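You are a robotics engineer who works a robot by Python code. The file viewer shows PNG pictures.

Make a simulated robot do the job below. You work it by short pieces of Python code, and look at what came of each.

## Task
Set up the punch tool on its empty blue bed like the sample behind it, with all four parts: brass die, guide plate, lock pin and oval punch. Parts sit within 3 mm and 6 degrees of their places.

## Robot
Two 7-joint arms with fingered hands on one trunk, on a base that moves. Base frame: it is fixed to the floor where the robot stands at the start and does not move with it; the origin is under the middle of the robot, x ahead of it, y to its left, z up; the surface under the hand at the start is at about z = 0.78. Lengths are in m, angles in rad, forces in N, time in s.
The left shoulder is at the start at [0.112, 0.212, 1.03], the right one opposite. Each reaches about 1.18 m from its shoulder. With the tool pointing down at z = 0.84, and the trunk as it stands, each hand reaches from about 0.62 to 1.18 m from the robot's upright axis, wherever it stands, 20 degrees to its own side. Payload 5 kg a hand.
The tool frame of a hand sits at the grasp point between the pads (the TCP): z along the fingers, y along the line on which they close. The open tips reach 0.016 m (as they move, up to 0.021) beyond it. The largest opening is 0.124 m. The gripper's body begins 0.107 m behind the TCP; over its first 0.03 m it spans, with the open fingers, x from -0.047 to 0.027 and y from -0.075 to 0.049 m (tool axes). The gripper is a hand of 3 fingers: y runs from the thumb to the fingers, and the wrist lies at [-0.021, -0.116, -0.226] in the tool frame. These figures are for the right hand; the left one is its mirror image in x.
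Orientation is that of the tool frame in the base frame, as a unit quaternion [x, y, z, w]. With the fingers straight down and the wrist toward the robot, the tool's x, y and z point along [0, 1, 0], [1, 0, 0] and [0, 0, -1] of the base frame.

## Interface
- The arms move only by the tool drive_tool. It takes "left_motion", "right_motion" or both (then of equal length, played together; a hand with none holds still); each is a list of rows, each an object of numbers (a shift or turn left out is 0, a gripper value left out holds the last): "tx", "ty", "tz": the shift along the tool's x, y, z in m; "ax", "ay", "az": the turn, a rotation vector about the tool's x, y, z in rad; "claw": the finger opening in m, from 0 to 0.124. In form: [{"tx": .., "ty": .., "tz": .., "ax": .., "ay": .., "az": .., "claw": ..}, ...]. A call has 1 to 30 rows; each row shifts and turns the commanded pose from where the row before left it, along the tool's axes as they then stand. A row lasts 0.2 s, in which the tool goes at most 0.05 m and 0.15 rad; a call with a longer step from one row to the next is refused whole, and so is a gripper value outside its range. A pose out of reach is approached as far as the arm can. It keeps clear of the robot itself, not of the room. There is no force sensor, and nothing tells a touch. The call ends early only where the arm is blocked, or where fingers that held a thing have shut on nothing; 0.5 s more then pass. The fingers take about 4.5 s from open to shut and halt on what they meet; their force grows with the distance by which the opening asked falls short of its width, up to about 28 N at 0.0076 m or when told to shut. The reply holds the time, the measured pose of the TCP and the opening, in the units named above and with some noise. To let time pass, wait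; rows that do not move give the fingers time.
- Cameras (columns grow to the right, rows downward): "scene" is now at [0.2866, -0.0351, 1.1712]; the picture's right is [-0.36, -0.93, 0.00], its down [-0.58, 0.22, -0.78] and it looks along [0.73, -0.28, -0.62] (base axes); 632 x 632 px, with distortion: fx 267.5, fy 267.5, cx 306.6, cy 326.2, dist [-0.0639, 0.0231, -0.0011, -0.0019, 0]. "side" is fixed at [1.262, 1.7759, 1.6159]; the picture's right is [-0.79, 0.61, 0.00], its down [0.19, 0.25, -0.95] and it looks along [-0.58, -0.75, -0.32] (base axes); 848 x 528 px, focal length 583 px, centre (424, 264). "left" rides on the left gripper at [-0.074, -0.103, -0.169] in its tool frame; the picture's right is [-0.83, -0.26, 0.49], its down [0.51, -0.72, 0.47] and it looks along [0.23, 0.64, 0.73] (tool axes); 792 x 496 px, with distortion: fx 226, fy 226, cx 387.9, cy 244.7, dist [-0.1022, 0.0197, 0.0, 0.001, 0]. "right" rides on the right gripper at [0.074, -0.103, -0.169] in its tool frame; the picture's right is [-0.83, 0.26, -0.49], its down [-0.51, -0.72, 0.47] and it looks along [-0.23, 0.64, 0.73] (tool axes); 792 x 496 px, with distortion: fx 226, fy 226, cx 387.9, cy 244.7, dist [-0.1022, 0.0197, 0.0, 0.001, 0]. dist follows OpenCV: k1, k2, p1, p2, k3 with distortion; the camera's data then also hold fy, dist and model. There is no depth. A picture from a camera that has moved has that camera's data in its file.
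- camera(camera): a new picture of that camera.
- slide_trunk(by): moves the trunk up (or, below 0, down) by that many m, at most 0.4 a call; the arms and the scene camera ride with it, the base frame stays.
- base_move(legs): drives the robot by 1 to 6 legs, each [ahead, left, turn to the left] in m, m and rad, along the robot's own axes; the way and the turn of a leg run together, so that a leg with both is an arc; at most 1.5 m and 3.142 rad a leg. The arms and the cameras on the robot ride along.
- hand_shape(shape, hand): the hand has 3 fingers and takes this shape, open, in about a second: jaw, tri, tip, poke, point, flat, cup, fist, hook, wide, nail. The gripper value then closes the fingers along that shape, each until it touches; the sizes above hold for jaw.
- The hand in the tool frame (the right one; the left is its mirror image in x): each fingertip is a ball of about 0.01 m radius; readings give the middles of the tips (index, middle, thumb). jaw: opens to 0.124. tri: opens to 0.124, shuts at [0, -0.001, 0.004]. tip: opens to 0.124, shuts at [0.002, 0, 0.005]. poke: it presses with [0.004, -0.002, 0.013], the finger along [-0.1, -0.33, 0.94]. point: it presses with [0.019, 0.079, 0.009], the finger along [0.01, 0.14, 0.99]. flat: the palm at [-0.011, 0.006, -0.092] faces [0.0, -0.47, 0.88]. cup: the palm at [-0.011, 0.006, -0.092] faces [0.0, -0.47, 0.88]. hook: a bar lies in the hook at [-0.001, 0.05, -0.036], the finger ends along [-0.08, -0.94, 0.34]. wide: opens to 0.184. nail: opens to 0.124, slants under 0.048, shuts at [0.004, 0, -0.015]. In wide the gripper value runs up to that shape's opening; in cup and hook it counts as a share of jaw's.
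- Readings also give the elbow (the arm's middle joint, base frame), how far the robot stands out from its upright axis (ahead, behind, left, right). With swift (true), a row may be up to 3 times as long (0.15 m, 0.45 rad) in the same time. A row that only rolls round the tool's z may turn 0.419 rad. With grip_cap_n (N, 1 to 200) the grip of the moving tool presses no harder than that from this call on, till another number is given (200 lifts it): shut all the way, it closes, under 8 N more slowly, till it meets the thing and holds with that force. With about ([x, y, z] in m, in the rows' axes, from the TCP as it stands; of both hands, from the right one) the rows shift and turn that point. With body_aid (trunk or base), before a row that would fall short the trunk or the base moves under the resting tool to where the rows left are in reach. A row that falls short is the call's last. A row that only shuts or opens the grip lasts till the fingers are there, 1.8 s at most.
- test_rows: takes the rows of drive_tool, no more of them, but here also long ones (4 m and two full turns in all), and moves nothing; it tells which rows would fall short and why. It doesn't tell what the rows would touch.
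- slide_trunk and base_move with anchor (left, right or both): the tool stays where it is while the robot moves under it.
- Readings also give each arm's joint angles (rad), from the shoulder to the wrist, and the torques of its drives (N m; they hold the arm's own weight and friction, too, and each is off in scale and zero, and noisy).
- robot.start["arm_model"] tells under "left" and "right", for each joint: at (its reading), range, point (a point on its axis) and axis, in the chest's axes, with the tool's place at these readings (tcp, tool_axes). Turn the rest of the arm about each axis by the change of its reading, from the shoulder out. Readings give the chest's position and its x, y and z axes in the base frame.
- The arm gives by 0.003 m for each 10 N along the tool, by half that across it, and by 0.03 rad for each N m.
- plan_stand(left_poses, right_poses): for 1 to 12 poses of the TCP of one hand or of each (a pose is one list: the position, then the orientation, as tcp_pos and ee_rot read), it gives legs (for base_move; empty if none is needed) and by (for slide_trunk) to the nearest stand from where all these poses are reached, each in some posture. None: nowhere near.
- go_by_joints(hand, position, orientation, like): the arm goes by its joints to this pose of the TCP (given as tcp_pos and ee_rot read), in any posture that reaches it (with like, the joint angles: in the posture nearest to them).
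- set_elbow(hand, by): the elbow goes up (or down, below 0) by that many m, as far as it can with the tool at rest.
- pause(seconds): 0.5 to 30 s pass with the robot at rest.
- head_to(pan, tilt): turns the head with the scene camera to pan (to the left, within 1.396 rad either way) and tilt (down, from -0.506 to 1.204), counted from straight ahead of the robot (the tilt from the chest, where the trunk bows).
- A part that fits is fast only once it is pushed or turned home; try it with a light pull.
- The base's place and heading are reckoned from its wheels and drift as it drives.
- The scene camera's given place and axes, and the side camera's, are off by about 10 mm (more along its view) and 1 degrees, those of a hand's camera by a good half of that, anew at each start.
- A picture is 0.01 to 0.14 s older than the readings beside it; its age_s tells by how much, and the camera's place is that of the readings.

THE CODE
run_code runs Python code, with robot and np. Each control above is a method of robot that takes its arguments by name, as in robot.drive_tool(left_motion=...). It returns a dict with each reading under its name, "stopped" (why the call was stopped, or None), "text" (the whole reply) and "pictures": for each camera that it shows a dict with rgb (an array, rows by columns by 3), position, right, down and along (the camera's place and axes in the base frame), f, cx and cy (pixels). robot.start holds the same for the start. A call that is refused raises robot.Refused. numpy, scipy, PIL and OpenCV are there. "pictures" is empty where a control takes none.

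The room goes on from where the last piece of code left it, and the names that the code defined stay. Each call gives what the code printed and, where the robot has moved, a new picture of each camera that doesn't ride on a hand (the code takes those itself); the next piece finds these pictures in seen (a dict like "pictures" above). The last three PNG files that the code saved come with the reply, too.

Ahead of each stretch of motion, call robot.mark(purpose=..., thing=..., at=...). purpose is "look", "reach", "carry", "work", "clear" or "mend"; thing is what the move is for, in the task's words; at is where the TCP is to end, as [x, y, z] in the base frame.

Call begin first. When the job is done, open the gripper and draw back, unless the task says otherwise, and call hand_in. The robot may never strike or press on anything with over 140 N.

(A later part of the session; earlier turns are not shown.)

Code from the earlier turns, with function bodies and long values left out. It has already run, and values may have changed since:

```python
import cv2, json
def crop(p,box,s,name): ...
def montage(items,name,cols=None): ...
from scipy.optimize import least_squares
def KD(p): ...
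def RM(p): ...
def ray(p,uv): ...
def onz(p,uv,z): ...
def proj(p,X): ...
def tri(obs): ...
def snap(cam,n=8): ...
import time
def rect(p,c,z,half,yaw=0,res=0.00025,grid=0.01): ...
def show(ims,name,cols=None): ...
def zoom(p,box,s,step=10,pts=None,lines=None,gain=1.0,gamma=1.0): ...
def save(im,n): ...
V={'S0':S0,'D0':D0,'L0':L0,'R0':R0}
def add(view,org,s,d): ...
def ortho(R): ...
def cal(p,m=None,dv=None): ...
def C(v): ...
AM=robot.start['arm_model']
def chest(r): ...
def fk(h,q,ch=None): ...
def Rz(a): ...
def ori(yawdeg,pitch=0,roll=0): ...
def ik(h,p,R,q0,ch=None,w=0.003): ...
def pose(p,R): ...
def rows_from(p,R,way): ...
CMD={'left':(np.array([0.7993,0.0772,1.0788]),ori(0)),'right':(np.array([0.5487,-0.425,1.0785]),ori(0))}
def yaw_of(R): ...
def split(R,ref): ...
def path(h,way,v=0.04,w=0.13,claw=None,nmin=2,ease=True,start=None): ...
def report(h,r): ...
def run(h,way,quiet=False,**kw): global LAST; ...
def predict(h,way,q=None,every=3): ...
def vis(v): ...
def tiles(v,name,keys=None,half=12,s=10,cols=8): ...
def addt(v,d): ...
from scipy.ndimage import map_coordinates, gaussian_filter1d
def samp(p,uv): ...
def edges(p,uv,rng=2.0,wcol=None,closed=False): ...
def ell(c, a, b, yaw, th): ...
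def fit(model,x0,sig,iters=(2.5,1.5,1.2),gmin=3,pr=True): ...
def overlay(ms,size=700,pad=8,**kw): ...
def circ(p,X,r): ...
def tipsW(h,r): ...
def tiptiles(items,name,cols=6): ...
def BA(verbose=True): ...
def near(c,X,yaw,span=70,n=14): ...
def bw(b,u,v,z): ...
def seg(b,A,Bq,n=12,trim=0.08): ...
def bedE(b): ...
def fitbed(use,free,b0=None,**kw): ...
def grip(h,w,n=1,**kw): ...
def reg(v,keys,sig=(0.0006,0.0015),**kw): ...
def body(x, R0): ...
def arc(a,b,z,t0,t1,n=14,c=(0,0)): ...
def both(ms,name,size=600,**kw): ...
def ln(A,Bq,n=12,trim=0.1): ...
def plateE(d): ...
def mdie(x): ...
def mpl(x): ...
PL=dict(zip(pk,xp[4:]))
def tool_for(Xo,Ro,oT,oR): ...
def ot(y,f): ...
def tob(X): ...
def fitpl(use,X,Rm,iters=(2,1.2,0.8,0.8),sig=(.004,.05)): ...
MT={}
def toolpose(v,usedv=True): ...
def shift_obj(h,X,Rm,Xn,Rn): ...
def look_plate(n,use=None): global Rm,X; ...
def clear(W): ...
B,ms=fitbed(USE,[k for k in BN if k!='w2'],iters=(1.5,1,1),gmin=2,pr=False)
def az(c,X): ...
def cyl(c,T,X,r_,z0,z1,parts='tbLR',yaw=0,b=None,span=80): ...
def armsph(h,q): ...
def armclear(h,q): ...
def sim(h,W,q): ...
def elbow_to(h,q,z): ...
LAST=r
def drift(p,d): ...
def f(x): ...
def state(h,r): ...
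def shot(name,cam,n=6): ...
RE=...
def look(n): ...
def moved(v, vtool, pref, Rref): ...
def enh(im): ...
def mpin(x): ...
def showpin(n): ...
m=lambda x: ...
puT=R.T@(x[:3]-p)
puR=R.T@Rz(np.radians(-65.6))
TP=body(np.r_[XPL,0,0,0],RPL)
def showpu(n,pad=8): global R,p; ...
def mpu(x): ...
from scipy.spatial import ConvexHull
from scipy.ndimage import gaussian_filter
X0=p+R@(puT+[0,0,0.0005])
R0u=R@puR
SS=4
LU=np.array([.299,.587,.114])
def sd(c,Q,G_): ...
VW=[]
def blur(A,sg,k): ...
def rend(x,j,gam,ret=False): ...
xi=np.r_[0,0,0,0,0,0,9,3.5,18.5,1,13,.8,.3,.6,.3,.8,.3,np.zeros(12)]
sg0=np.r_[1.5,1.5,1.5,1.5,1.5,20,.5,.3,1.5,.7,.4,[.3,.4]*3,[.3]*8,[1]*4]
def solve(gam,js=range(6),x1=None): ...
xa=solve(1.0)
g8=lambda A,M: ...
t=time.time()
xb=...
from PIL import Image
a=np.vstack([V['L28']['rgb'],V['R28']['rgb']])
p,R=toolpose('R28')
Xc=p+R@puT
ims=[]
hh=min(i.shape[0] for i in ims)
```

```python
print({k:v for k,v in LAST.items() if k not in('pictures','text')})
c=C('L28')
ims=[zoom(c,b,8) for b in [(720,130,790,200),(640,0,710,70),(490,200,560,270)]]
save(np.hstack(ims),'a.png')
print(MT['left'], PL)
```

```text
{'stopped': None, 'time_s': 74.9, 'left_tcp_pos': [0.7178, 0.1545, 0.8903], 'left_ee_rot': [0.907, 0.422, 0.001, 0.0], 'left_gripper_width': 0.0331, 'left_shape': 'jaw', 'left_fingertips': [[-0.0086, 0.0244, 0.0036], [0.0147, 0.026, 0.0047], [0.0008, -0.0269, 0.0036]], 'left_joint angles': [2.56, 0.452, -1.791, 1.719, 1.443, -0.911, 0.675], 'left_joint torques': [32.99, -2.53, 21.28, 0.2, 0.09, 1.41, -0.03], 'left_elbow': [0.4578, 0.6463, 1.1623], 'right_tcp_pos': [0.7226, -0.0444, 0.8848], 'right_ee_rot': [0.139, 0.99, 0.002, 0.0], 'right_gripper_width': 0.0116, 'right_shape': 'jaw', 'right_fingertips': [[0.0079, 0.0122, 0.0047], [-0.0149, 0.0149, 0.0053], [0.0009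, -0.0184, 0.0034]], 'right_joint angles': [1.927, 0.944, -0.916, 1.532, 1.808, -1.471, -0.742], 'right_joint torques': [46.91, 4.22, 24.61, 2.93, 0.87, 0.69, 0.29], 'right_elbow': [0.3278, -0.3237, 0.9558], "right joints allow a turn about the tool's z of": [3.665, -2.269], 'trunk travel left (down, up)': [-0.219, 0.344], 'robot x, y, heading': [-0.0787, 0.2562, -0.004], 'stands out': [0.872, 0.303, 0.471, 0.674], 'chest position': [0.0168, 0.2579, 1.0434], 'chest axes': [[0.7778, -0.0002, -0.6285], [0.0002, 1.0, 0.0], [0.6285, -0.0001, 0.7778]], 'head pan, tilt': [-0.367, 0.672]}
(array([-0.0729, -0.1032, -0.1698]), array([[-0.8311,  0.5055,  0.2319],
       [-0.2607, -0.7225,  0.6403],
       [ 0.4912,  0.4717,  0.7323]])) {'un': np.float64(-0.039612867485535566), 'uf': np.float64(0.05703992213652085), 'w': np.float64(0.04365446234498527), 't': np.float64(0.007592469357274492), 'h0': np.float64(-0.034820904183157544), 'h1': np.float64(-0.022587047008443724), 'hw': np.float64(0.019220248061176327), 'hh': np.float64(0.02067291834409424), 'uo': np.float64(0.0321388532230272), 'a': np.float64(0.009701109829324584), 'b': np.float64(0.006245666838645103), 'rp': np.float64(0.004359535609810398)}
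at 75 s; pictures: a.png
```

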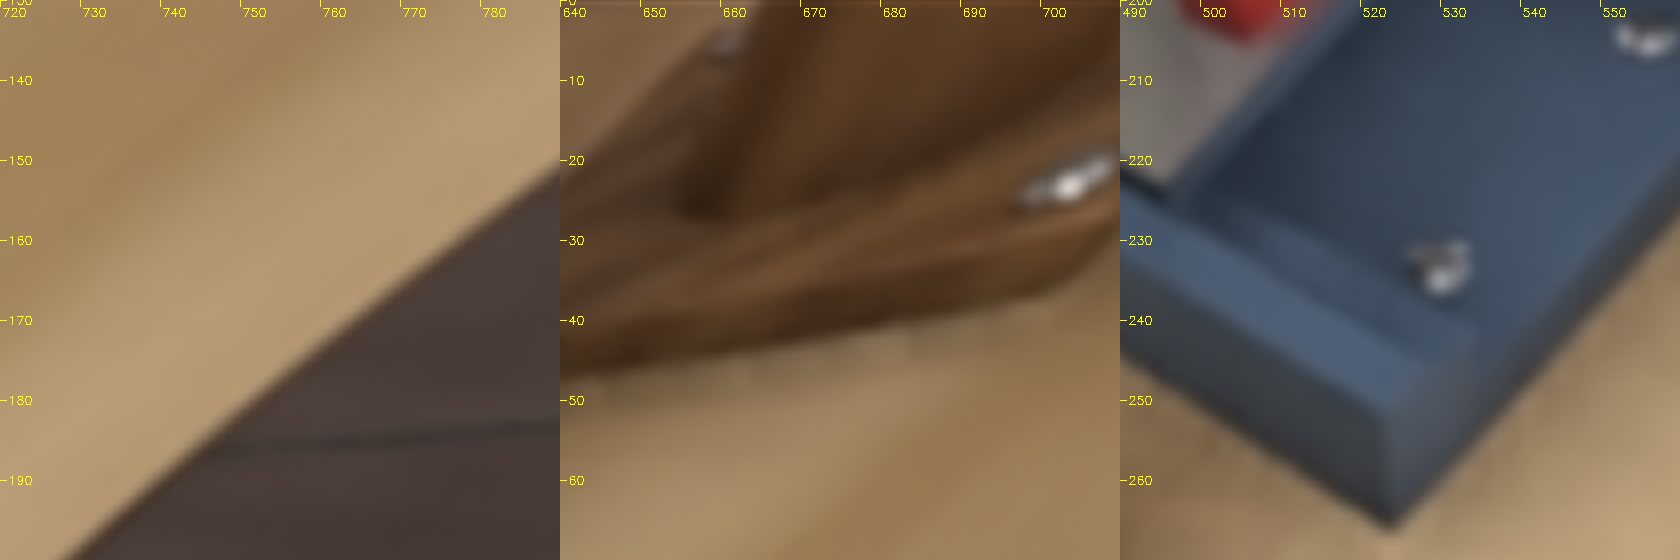

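```python
from scipy.optimize import minimize
pR,RR=toolpose('R28'); Xc=pR+RR@puT; Xs=Xc-[0,0,0.01]
def vcam(p,R,h='left'):
    t,Rc=MT[h]; c=dict(C('L28')); M=R@Rc; c['position']=p+R@t; c['right'],c['down'],c['along']=M.T; return c
def viewq(x):
    p=x[:3]; R=ori(*x[3:6]); c=vcam(p,R); d=c['position']-Xs; D=np.linalg.norm(d); az_=np.degrees(np.arctan2(d[1],d[0])); el=np.degrees(np.arcsin(d[2]/D))
    hdir=np.array([-d[1],d[0],0]); hdir/=np.linalg.norm(hdir); u=proj(c,np.array([Xs,Xs+hdir*1e-3,Xs+[0,0,1e-3]])); a=u[1]-u[0]; b=u[2]-u[0]
    return dict(u=u[0],D=D,az=az_,el=el,mag=abs(a[0]*b[1]-a[1]*b[0])/np.linalg.norm(b),vm=np.linalg.norm(b),cam=c['position'],wrist=p+R@np.array([0.021,-0.116,-0.226]))
qL=np.array(LAST['left_joint angles'])
SOL={}
for azt in (112,155):
  for tilt in (0,15,25,35):
    def f(x):
        x=np.r_[x[:3]*.1,x[3:]*30]; q=viewq(x); h=lambda v:max(v,0)**2
        return -np.log(q['mag'])+((q['az']-azt)/8)**2+h((q['el']-32)/4)+h((q['u'][0]-700)/15)+h((65-q['u'][1])/15)+h((0.872-x[2])/.003)+h((np.hypot(x[4],x[5])-tilt)/2)
    s=minimize(f,np.r_[7.8-(azt-112)*.025,1.0,8.9,(-20+azt-112)/30,tilt/30,0],method='Nelder-Mead',options=dict(maxiter=4000,xatol=1e-3,fatol=1e-5)); s=minimize(f,s.x,method='BFGS')
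    x=np.r_[s.x[:3]*.1,s.x[3:]*30]; q,e=ik('left',x[:3],ori(*x[3:]),qL,chest(LAST)); SOL[azt,tilt]=x
    print(azt,tilt,x.round(3),{k:np.round(v,3) for k,v in viewq(x).items()},q.round(2),round(e,4))
print(np.array(AM['left']['range']).T)
```

```text
112 0 [ 0.719  0.305  0.872 -7.653 -0.037  0.049] {'u': array([700.344,  71.742]), 'D': np.float64(0.37), 'az': np.float64(112.0), 'el': np.float64(32.137), 'mag': np.float64(1.56), 'vm': np.float64(1.636), 'cam': array([0.607, 0.246, 1.042]), 'wrist': array([0.607, 0.341, 1.098])} [ 2.6   0.66 -1.87  1.91  1.19 -1.14  1.24] 0.0
112 15 [  0.788   0.241   0.872 -18.404 -11.788   9.405] {'u': array([700.502,  64.819]), 'D': np.float64(0.297), 'az': np.float64(112.0), 'el': np.float64(32.222), 'mag': np.float64(2.647), 'vm': np.float64(1.56), 'cam': array([0.63 , 0.188, 1.003]), 'wrist': array([0.631, 0.276, 1.07 ])} [ 2.53  0.52 -1.84  1.8   0.92 -1.09  1.17] 0.0
112 25 [  0.829   0.186   0.872 -26.521 -18.831  16.57 ] {'u': array([700.715,  64.696]), 'D': np.float64(0.24), 'az': np.float64(112.0), 'el': np.float64(32.226), 'mag': np.float64(4.02), 'vm': np.float64(1.579), 'cam': array([0.648, 0.144, 0.973]), 'wrist': array([0.647, 0.227, 1.045])} [ 2.47  0.41 -1.82  1.7   0.72 -1.04  1.13] 0.0001
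112 35 [  0.865   0.124   0.872 -35.742 -24.677  24.914] {'u': array([700.853,  64.553]), 'D': np.float64(0.18), 'az': np.float64(112.0), 'el': np.float64(32.201), 'mag': np.float64(5.865), 'vm': np.float64(1.941), 'cam': array([0.667, 0.097, 0.941]), 'wrist': array([0.663, 0.176, 1.018])} [ 2.41  0.3  -1.81  1.59  0.53 -0.98  1.09] 0.0001
155 0 [ 0.482  0.207  0.872 35.347 -0.037  0.049] {'u': array([700.344,  71.742]), 'D': np.float64(0.37), 'az': np.float64(155.0), 'el': np.float64(32.137), 'mag': np.float64(1.56), 'vm': np.float64(1.636), 'cam': array([0.44 , 0.088, 1.042]), 'wrist': array([0.376, 0.157, 1.098])} [ 2.93  0.22 -1.99  2.24  1.58 -1.51  2.5 ] 0.0001
155 15 [  0.576   0.208   0.872  24.596 -11.788   9.405] {'u': array([700.502,  64.819]), 'D': np.float64(0.297), 'az': np.float64(155.0), 'el': np.float64(32.222), 'mag': np.float64(2.647), 'vm': np.float64(1.56), 'cam': array([0.497, 0.062, 1.003]), 'wrist': array([0.437, 0.126, 1.07 ])} [ 2.8   0.18 -1.99  2.07  1.33 -1.7   2.19] 0.0001
155 25 [  0.644   0.196   0.872  16.479 -18.831  16.57 ] {'u': array([700.715,  64.696]), 'D': np.float64(0.24), 'az': np.float64(155.0), 'el': np.float64(32.226), 'mag': np.float64(4.02), 'vm': np.float64(1.579), 'cam': array([0.54 , 0.041, 0.973]), 'wrist': array([0.483, 0.102, 1.045])} [ 2.72  0.14 -1.99  1.94  1.13 -1.76  1.97] 0.0001
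155 35 [  0.713   0.175   0.872   7.258 -24.677  24.914] {'u': array([700.853,  64.553]), 'D': np.float64(0.18), 'az': np.float64(155.0), 'el': np.float64(32.201), 'mag': np.float64(5.865), 'vm': np.float64(1.941), 'cam': array([0.586, 0.02 , 0.941]), 'wrist': array([0.529, 0.075, 1.018])} [ 2.66  0.07 -2.03  1.78  0.94 -1.75  1.76] 0.0001
[[-1.1519 -0.4014 -2.5656  0.0349 -2.8623 -2.0071 -3.002 ]
 [ 2.9671  2.5656  2.5656  2.5133  2.8623  2.0071  3.002 ]]
at 75 s; pictures: none, as the robot has not moved
```

```python
azt,tilt=119,34
def f(x):
    x=np.r_[x[:3]*.1,x[3:]*30]; q=viewq(x); h=lambda v:max(v,0)**2
    return -np.log(q['mag'])-0.5*np.log(q['vm'])+((q['az']-azt)/8)**2+h((q['el']-34)/4)+h((q['u'][0]-670)/15)+h((80-q['u'][1])/15)+h((0.88-x[2])/.003)+h((np.hypot(x[4],x[5])-tilt)/2)
x=SOL[112,35]; s=minimize(f,np.r_[x[:3]*10,x[3:]/30],method='BFGS'); xl=np.r_[s.x[:3]*.1,s.x[3:]*30]
print(xl.round(3),{k:np.round(v,3) for k,v in viewq(xl).items()})
WL=path('left',[(xl[:3]+[0,0.001,0],ori(*xl[3:]))],v=0.025,w=0.1)
print(len(WL)); print(robot.test_rows(left_motion=rows_from(*CMD['left'],WL))['text'])
obs=[((0.95,0.215),0.905,0.016),((0.91,0.17),0.866,0.016),((0.87,0.04),0.835,0.014),((0.89,0.10),0.835,0.014),((0.80,0.22),0.83,0.03)]
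def boxd(p,R,c,lo,hi): q=R.T@(c-p); return np.linalg.norm(q-np.clip(q,lo,hi))
HB=(([-0.031,-0.05,-0.05],[0.037,0.06,0.015]),([-0.031,-0.075,-0.159],[0.037,0.08,-0.05]),([-0.095,-0.17,-0.29],[0.075,-0.03,-0.14]))
for o,zt,r_ in obs:
    print(o,min(boxd(w_[0],w_[1],np.r_[o,z],lo,hi)-r_ for w_ in WL for lo,hi in HB for z in (zt-0.005,zt-0.03)).round(3))
import itertools
def corners(p,R,mir=1): return np.array([p+R@(np.array(c)*[mir,1,1]) for lo,hi in HB for c in itertools.product(*[np.linspace(a,b,4) for a,b in zip(lo,hi)])])
A=corners(*WL[-1][:2]); Bq=corners(*CMD['right'],-1); print('lowest',A[:,2].min(),'to right hand',np.linalg.norm(A[:,None]-Bq,axis=2).min())
c=vcam(xl[:3],ori(*xl[3:])); print(proj(c,np.array([Xc+[0,0,0.013],Xc-[0,0,0.031]])))
```

```text
[  0.841   0.14    0.88  -31.247 -22.382  25.712] {'u': array([671.002,  79.519]), 'D': np.float64(0.192), 'az': np.float64(119.0), 'el': np.float64(34.218), 'mag': np.float64(4.117), 'vm': np.float64(1.652), 'cam': array([0.647, 0.094, 0.953]), 'wrist': array([0.639, 0.17 , 1.032])}
9
every row is in reach
left fingertips at the last pose, as now bent (base frame): [[0.861, 0.121, 0.884], [0.869, 0.14, 0.893], [0.822, 0.153, 0.867]]
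(0.95, 0.215) 0.064
(0.91, 0.17) 0.026
(0.87, 0.04) 0.054
(0.89, 0.1) 0.031
(0.8, 0.22) 0.014
lowest 0.8359648901160749 to right hand 0.014312761173905638
[[648.9771  45.6089]
 [688.9825 106.859 ]]
at 75 s; pictures: scene, side
```

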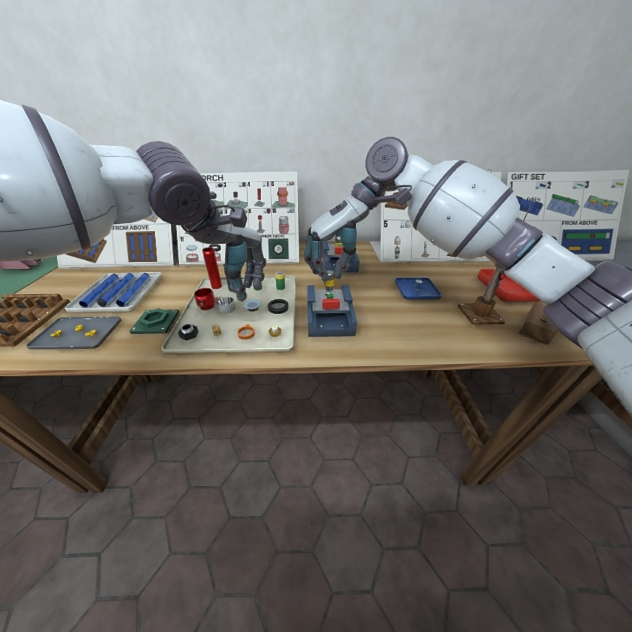

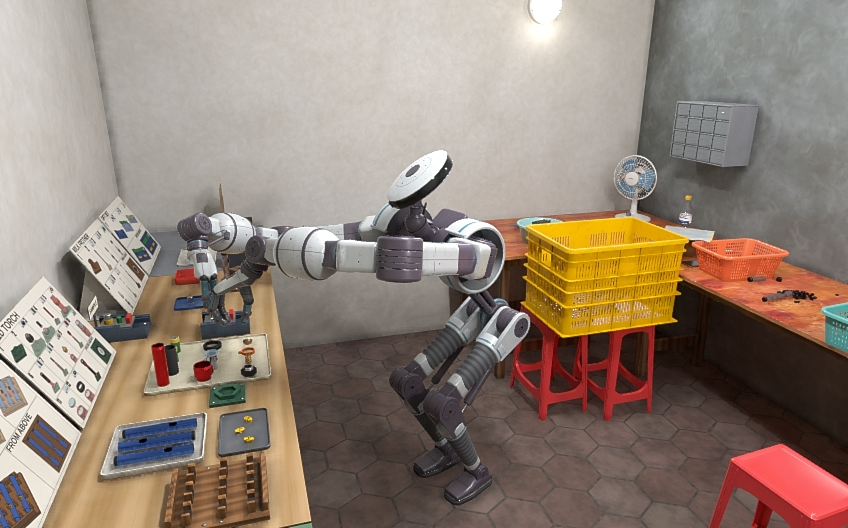

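```python
n2=128
dd=np.linalg.norm(A[:n2,None]-Bq[:n2],axis=2).min(); dc=np.linalg.norm(Bq[:n2]-viewq(xl)['cam'],axis=1).min(); dw=np.linalg.norm(Bq-viewq(xl)['wrist'],axis=1).min()
print('hand-hand',dd,'camera-hand',dc,'wrist-hand',dw)
assert dd>0.02 and dc>0.07 and dw>0.12
robot.mark(purpose='look',thing='oval punch',at=[float(v) for v in WL[-1][0]])
r=run('left',WL)
shot('L29','left',12); shot('S29','scene'); shot('R29','right')
save(V['L29']['rgb'],'a.png')
c=C('L29'); u=proj(c,Xs)[0]; print(u)
save(zoom(c,(u[0]-80,max(0,u[1]-70),u[0]+80,u[1]+70),9),'b.png')
```

```text
hand-hand 0.041474351383653525 camera-hand 0.08589928552028767 wrist-hand 0.1485620897177228
left t 77.3 stopped None pos [0.8399 0.1424 0.88  ] err mm [-0.8  1.3  0.1] rot err deg [-0.08  0.11 -0.04] w 0.0331
  tips [[-0.0086, 0.0244, 0.0036], [0.0147, 0.026, 0.0047], [0.0008, -0.0269, 0.0036]] elbow [0.4857, 0.5715, 1.1458] chest [0.0175, 0.2566, 1.0431]
  q [2.531, 0.283, -1.922, 1.651, 0.627, -1.061, 1.194] tau [35.21, -1.66, 20.66, 0.1, -0.94, 0.24, 0.02]
[688.9118  79.1492]
at 77 s; pictures: scene, side, a.png, b.png
```

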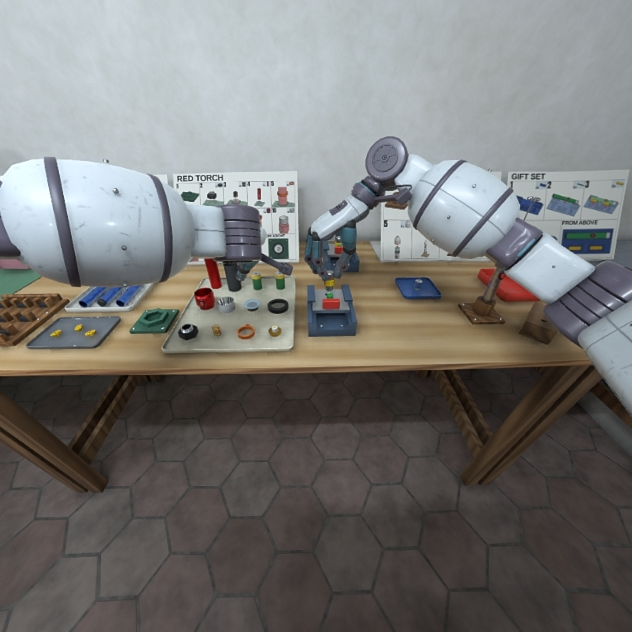

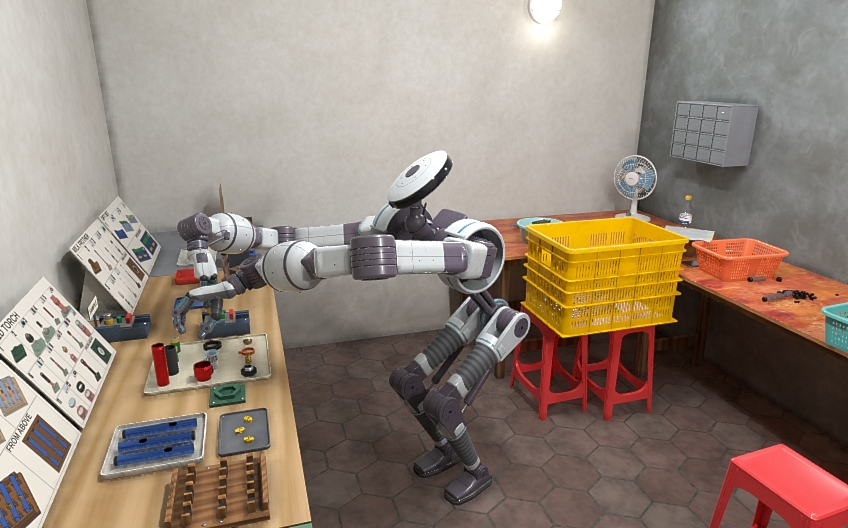

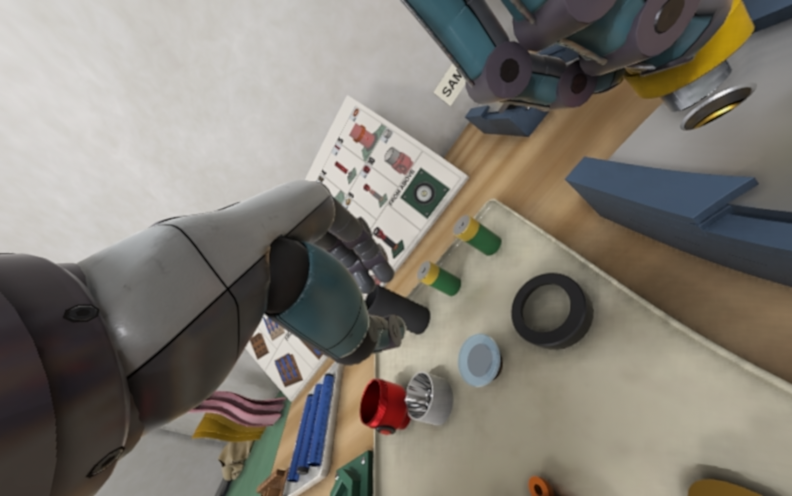

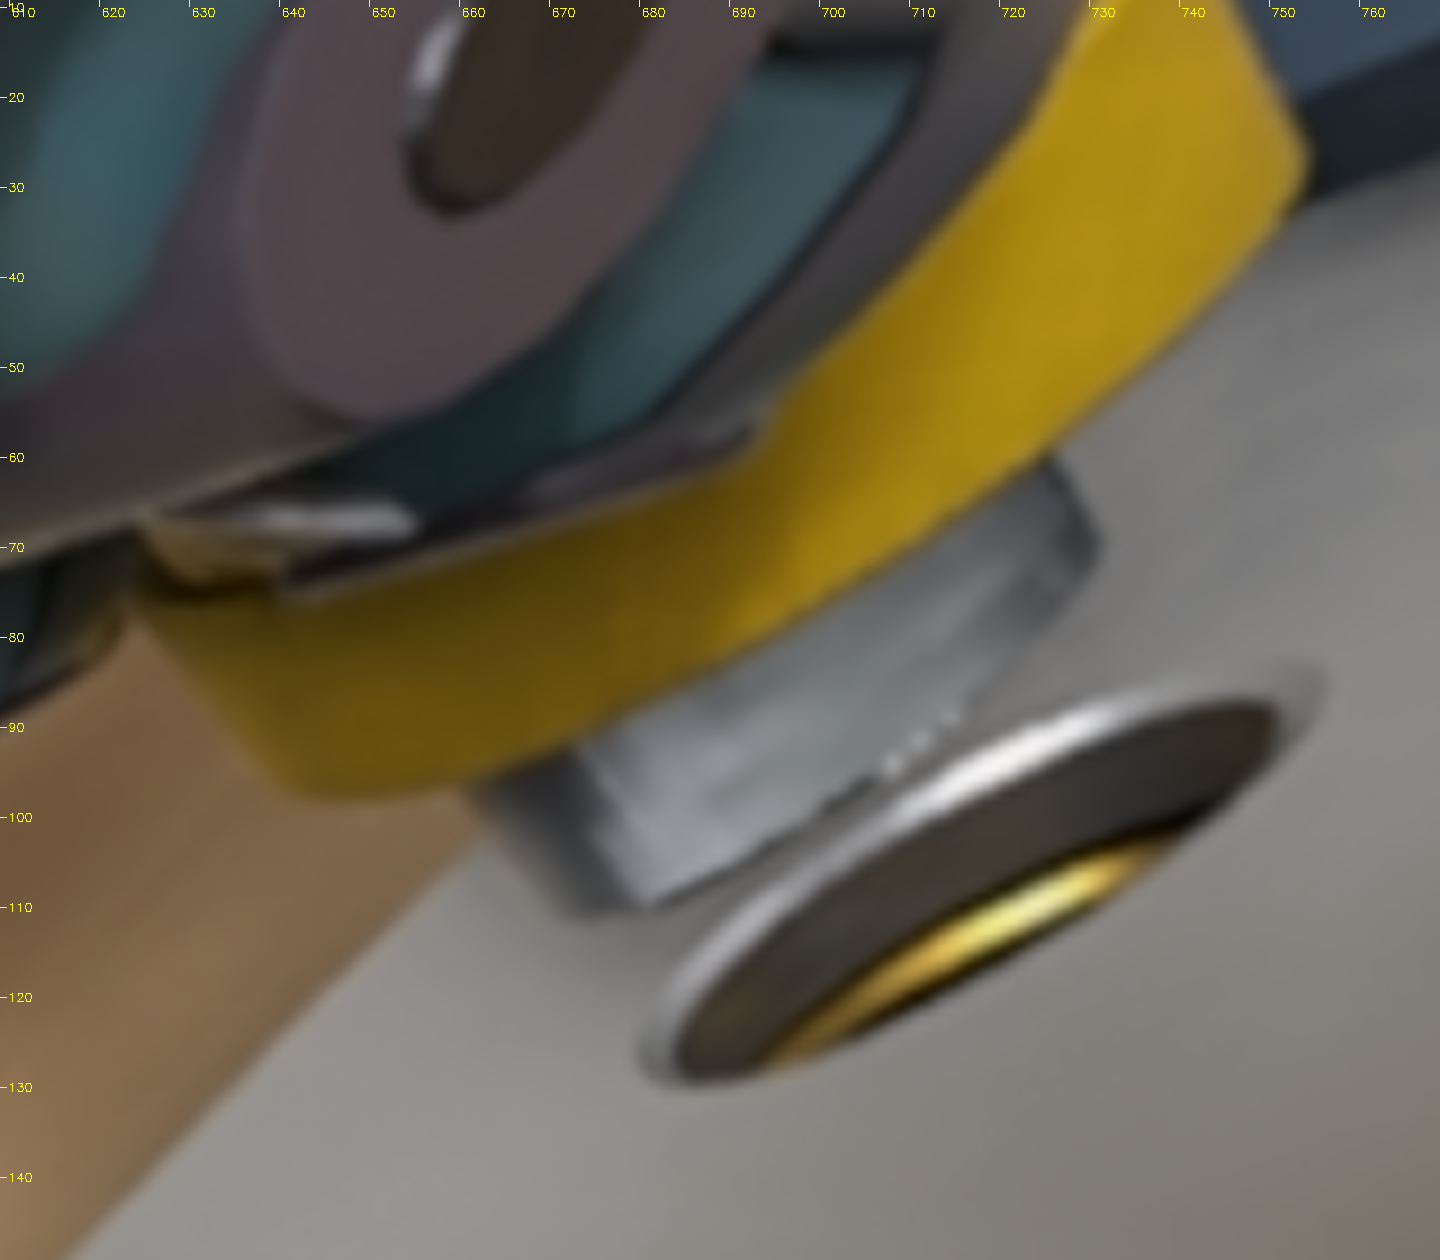

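```python
print(RE)
def virt(c,X,half,s,lines=None,gain=1,off=0):
    d=X-c['position']; D=np.linalg.norm(d); d/=D; r_=np.cross(d,[0,0,1]); r_/=np.linalg.norm(r_); dn=np.cross(d,r_)
    n=int(2*half*1e3*s); g=(np.arange(n)/s*1e-3-half); uu,vv=np.meshgrid(g,g)
    P=X+uu.reshape(-1,1)*r_+vv.reshape(-1,1)*dn; m=proj(c,P).reshape(n,n,2).astype(np.float32)
    im=np.clip((cv2.remap(c['f32'],m[...,0],m[...,1],cv2.INTER_CUBIC)-off)*gain,0,255).astype(np.uint8)
    for l in lines or []:
        q=np.asarray(l)-c['position']; q=np.c_[q@r_,q@dn]/(q@d)[:,None]*D
        cv2.polylines(im,[np.round((q+half)*1e3*s*16).astype(np.int32)],False,(255,0,255),1,cv2.LINE_AA,4)
    return im
c=C('L29'); E=bedE(B)
save(np.hstack([virt(c,Xs-[0,0,0.015],0.065,7,list(E.values())+[TP(e) for e in plateE(PL).values()])[:900,:900],virt(c,Xs-[0,0,0.005],0.02,22.6,gain=1.8,off=40)[:900,:900]]),'a.png')
```

```text
{'L': 'topOL topFL topFR topNL topNR walOL walOR floN botL', 'S': 'topOL topFL topNL walOL walOR floN botN', 'R': 'walOL topOR topIR topFR walNL walNR botR ledNL ledNR'}
at 77 s; pictures: a.png
```

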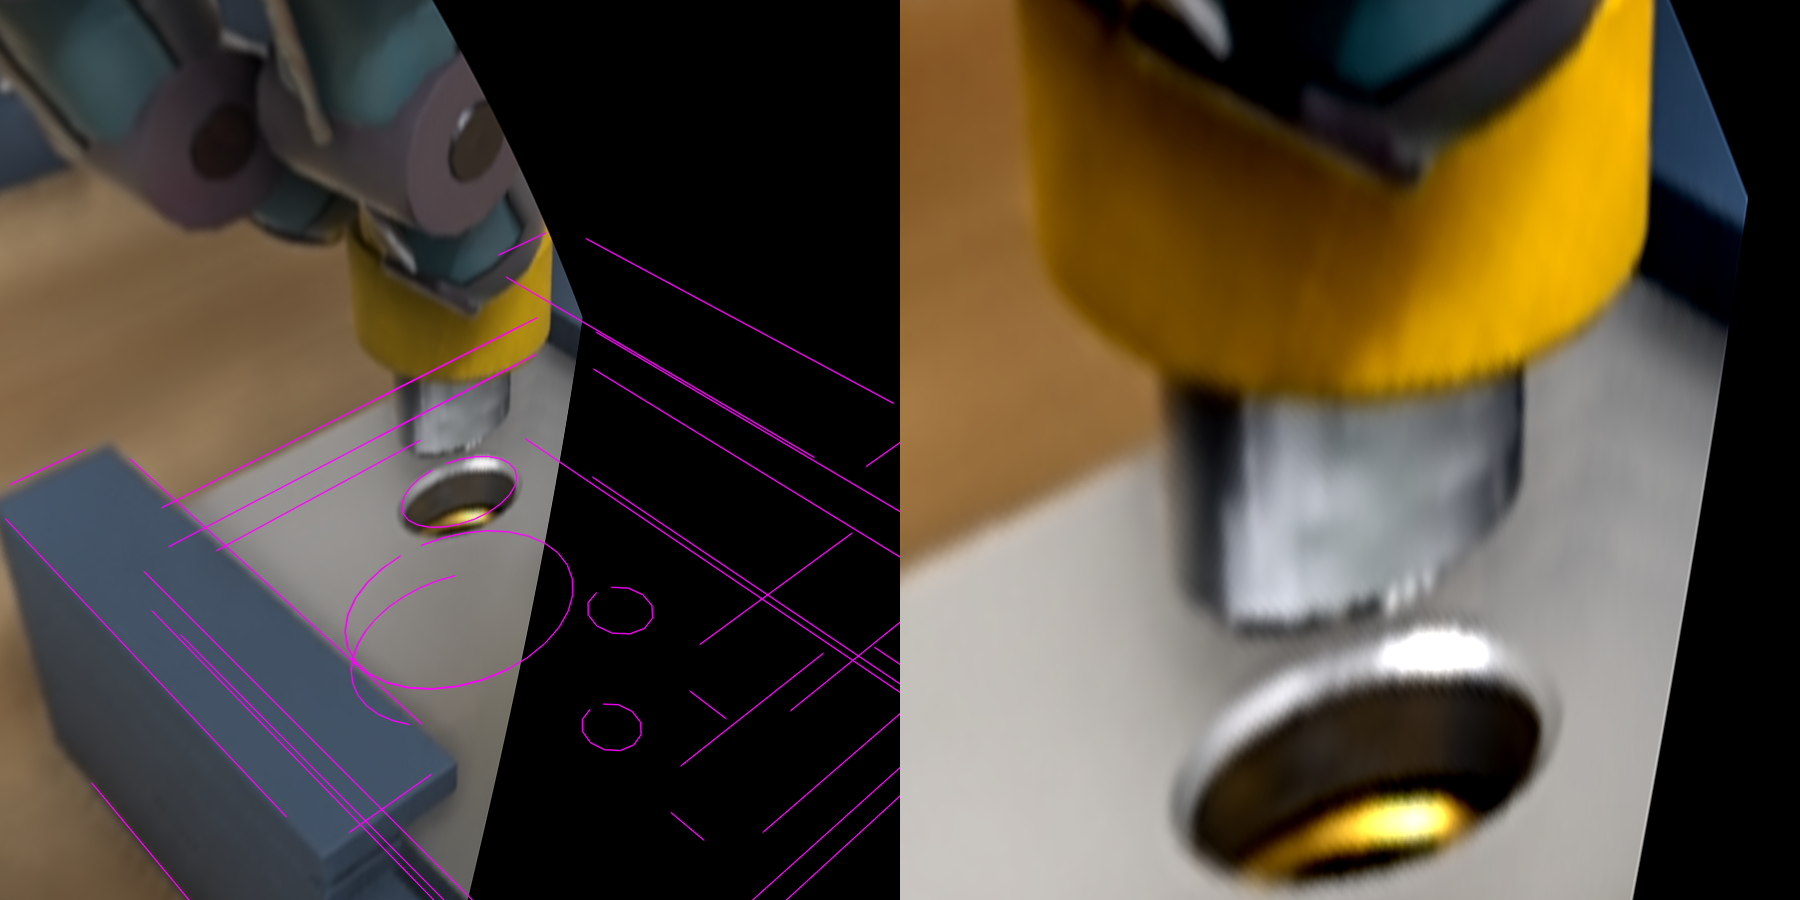

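```python
shot('L29','left',30)
def ell3(x,a,b,yaw,t0,t1,n=24): return x+arc(a,b,0,t0,t1,n)@Rz(np.radians(yaw)+B['yaw']).T
def fitE(c,model,x0,sg,rngs=(3,2,1.2,1),thr=1.5,sig=0.3):
    x=np.array(x0,float); sg=np.array(sg,float)
    for rng in rngs:
        ED=[edges(c,proj(c,e),rng) for e in model(x)]
        f=lambda x:np.r_[np.concatenate([((proj(c,e)-d[0])*d[1]).sum(1)*(d[2]>thr)/sig for e,d in zip(model(x),ED)]),(x-x0)/sg]
        s=least_squares(f,x,loss='soft_l1',x_scale=sg); x=s.x
    return x,np.sqrt(np.diag(np.linalg.inv(s.jac.T@s.jac))),sig*np.sqrt(np.mean(s.fun**2)),ED
def reg2(v):
    E=bedE(B); Ls=[E[k] for k in 'topOL topIL topFL topNL'.split()]+[TP(ln((PL['uf'],0.034,0),(PL['uf'],0.004,0),10))]
    x=np.zeros(6); sg=np.array([0.001]*3+[0.002]*3)
    for rng in (3,2,1.2):
        c=cal(V[v],None,x); ED=[edges(c,proj(c,e),rng) for e in Ls]
        def f(x):
            c=cal(V[v],None,x); return np.r_[np.concatenate([((proj(c,k)-e[0])*e[1]).sum(1)*(e[2]>1)/0.6 for k,e in zip(Ls,ED)]),x/sg]
        s=least_squares(f,x,loss='soft_l1',x_scale=sg); x=s.x
    V[v]['dv']=x; print(v,'dv',(x*1e3).round(2),'rms',(0.6*np.sqrt(np.mean(s.fun**2))).round(2))
reg2('L29'); c=C('L29'); print(B['yaw'],az(c,Xs))
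def mh(x):
    o=bw(B,x[0]*1e-3,x[1]*1e-3,0.8242); a,b,ch,dz=x[2]*1e-3,x[3]*1e-3,x[5]*1e-3,x[6]*1e-3
    return [ell3(o,a+ch,b+ch,x[4],-25,60,20),ell3(o,a+ch,b+ch,x[4],110,195,20),ell3(o-[0,0,dz],a,b,x[4],-135,95,50)]
xh,sd_,rms,ED=fitE(c,mh,[33,-0.5,9.7,6.1,0,1,1],[2,2,1,1,10,.5,.5]); print(xh.round(2),sd_.round(2),rms)
def mc(x):
    T=body(np.r_[bw(B,x[0]*1e-3,x[1]*1e-3,x[2]*1e-3),np.radians(x[4:6]),0],np.eye(3)); return cyl(c,T,Xc,x[3]*1e-3,0,0.012,'b',span=70)+cyl(c,T,Xc,x[3]*1e-3,0.002,0.011,'LR')
xc,sd_,rms,ED=fitE(c,mc,[33.9,-0.5,854.9,13,0,0],[1,1,0.7,.5,2,2]); print(xc.round(2),sd_.round(2),rms)
im=virt(c,Xs-[0,0,0.012],0.013,36,gain=2.5,off=70); im2=virt(c,Xs-[0,0,0.012],0.013,36,mh(xh)+mc(xc),gain=2.5,off=70)
save(np.hstack([im,im2]),'a.png')
save(np.clip((zoom(c,(655,50,760,135),16).astype(float)-70)*2.8,0,255).astype(np.uint8),'b.png')
```

```text
L29 dv [-0.78 -0.47 -0.06 -0.05 -0.24 -0.47] rms 0.14
-0.3676400398701377 117.45038399083678
[32.83 -0.2   9.5   5.91 -0.06  0.99  1.31] [0.04 0.04 0.05 0.05 0.53 0.05 0.07] 0.15087770743702292
[ 33.92   0.39 854.52  12.89  -2.64  -0.09] [0.65 0.57 0.57 0.07 0.99 0.5 ] 0.18338959656935866
at 77 s; pictures: a.png, b.png
```

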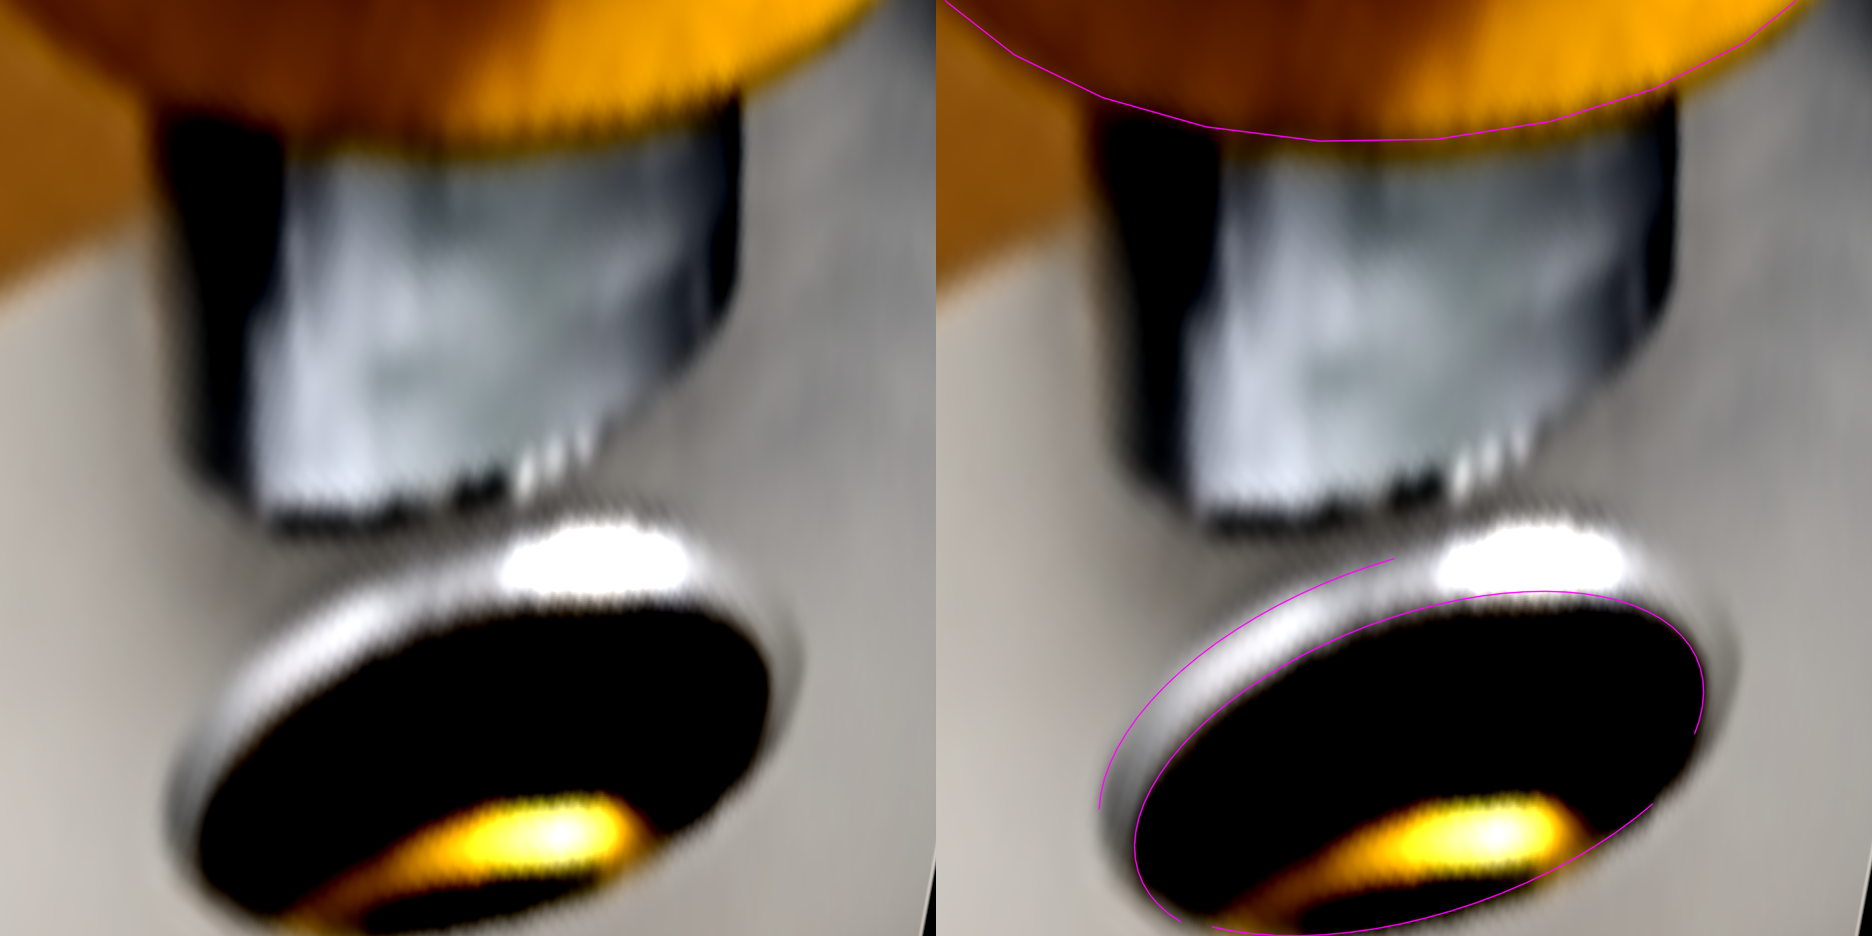

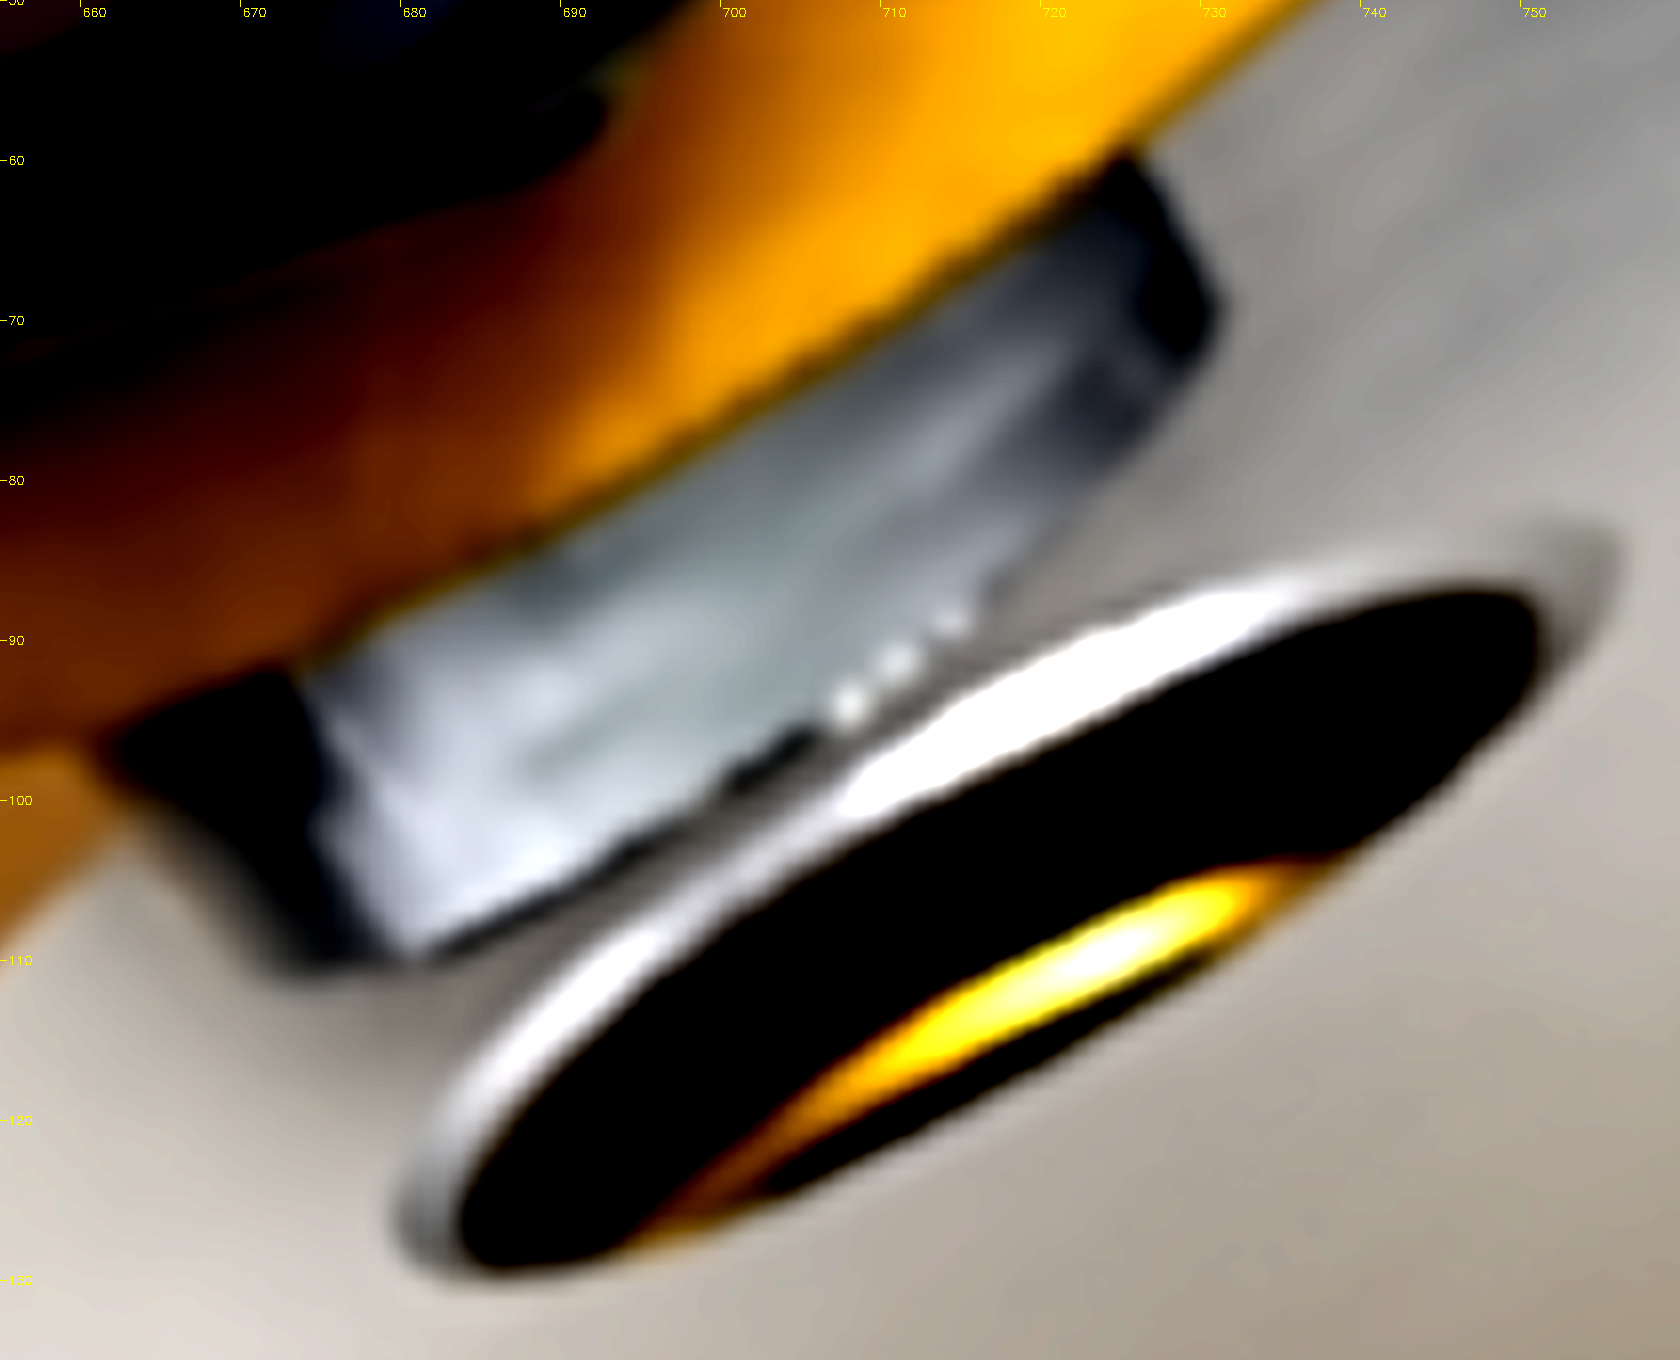

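```python
from scipy.ndimage import gaussian_filter
I=c['f32']; gm=np.sqrt(sum(gaussian_filter(I[...,k],0.6,order=o)**2 for k in range(3) for o in ((0,1),(1,0))))
cg=dict(c); cg['f32']=np.repeat((np.sqrt(gm/25)*255)[...,None],3,2).astype(np.float32)
cc=dict(c); d=(I[...,2]-I[...,0]); cc['f32']=np.repeat((128+d*12)[...,None],3,2).astype(np.float32)
save(np.hstack([virt(q,Xs-[0,0,0.008],0.011,42) for q in (cg,cc)]),'a.png')
save(np.hstack([zoom(q,(655,50,740,120),11,gain=g) for q,g in ((cg,1),(c,1.6))]),'b.png')
```

```text
at 77 s; pictures: a.png, b.png
```

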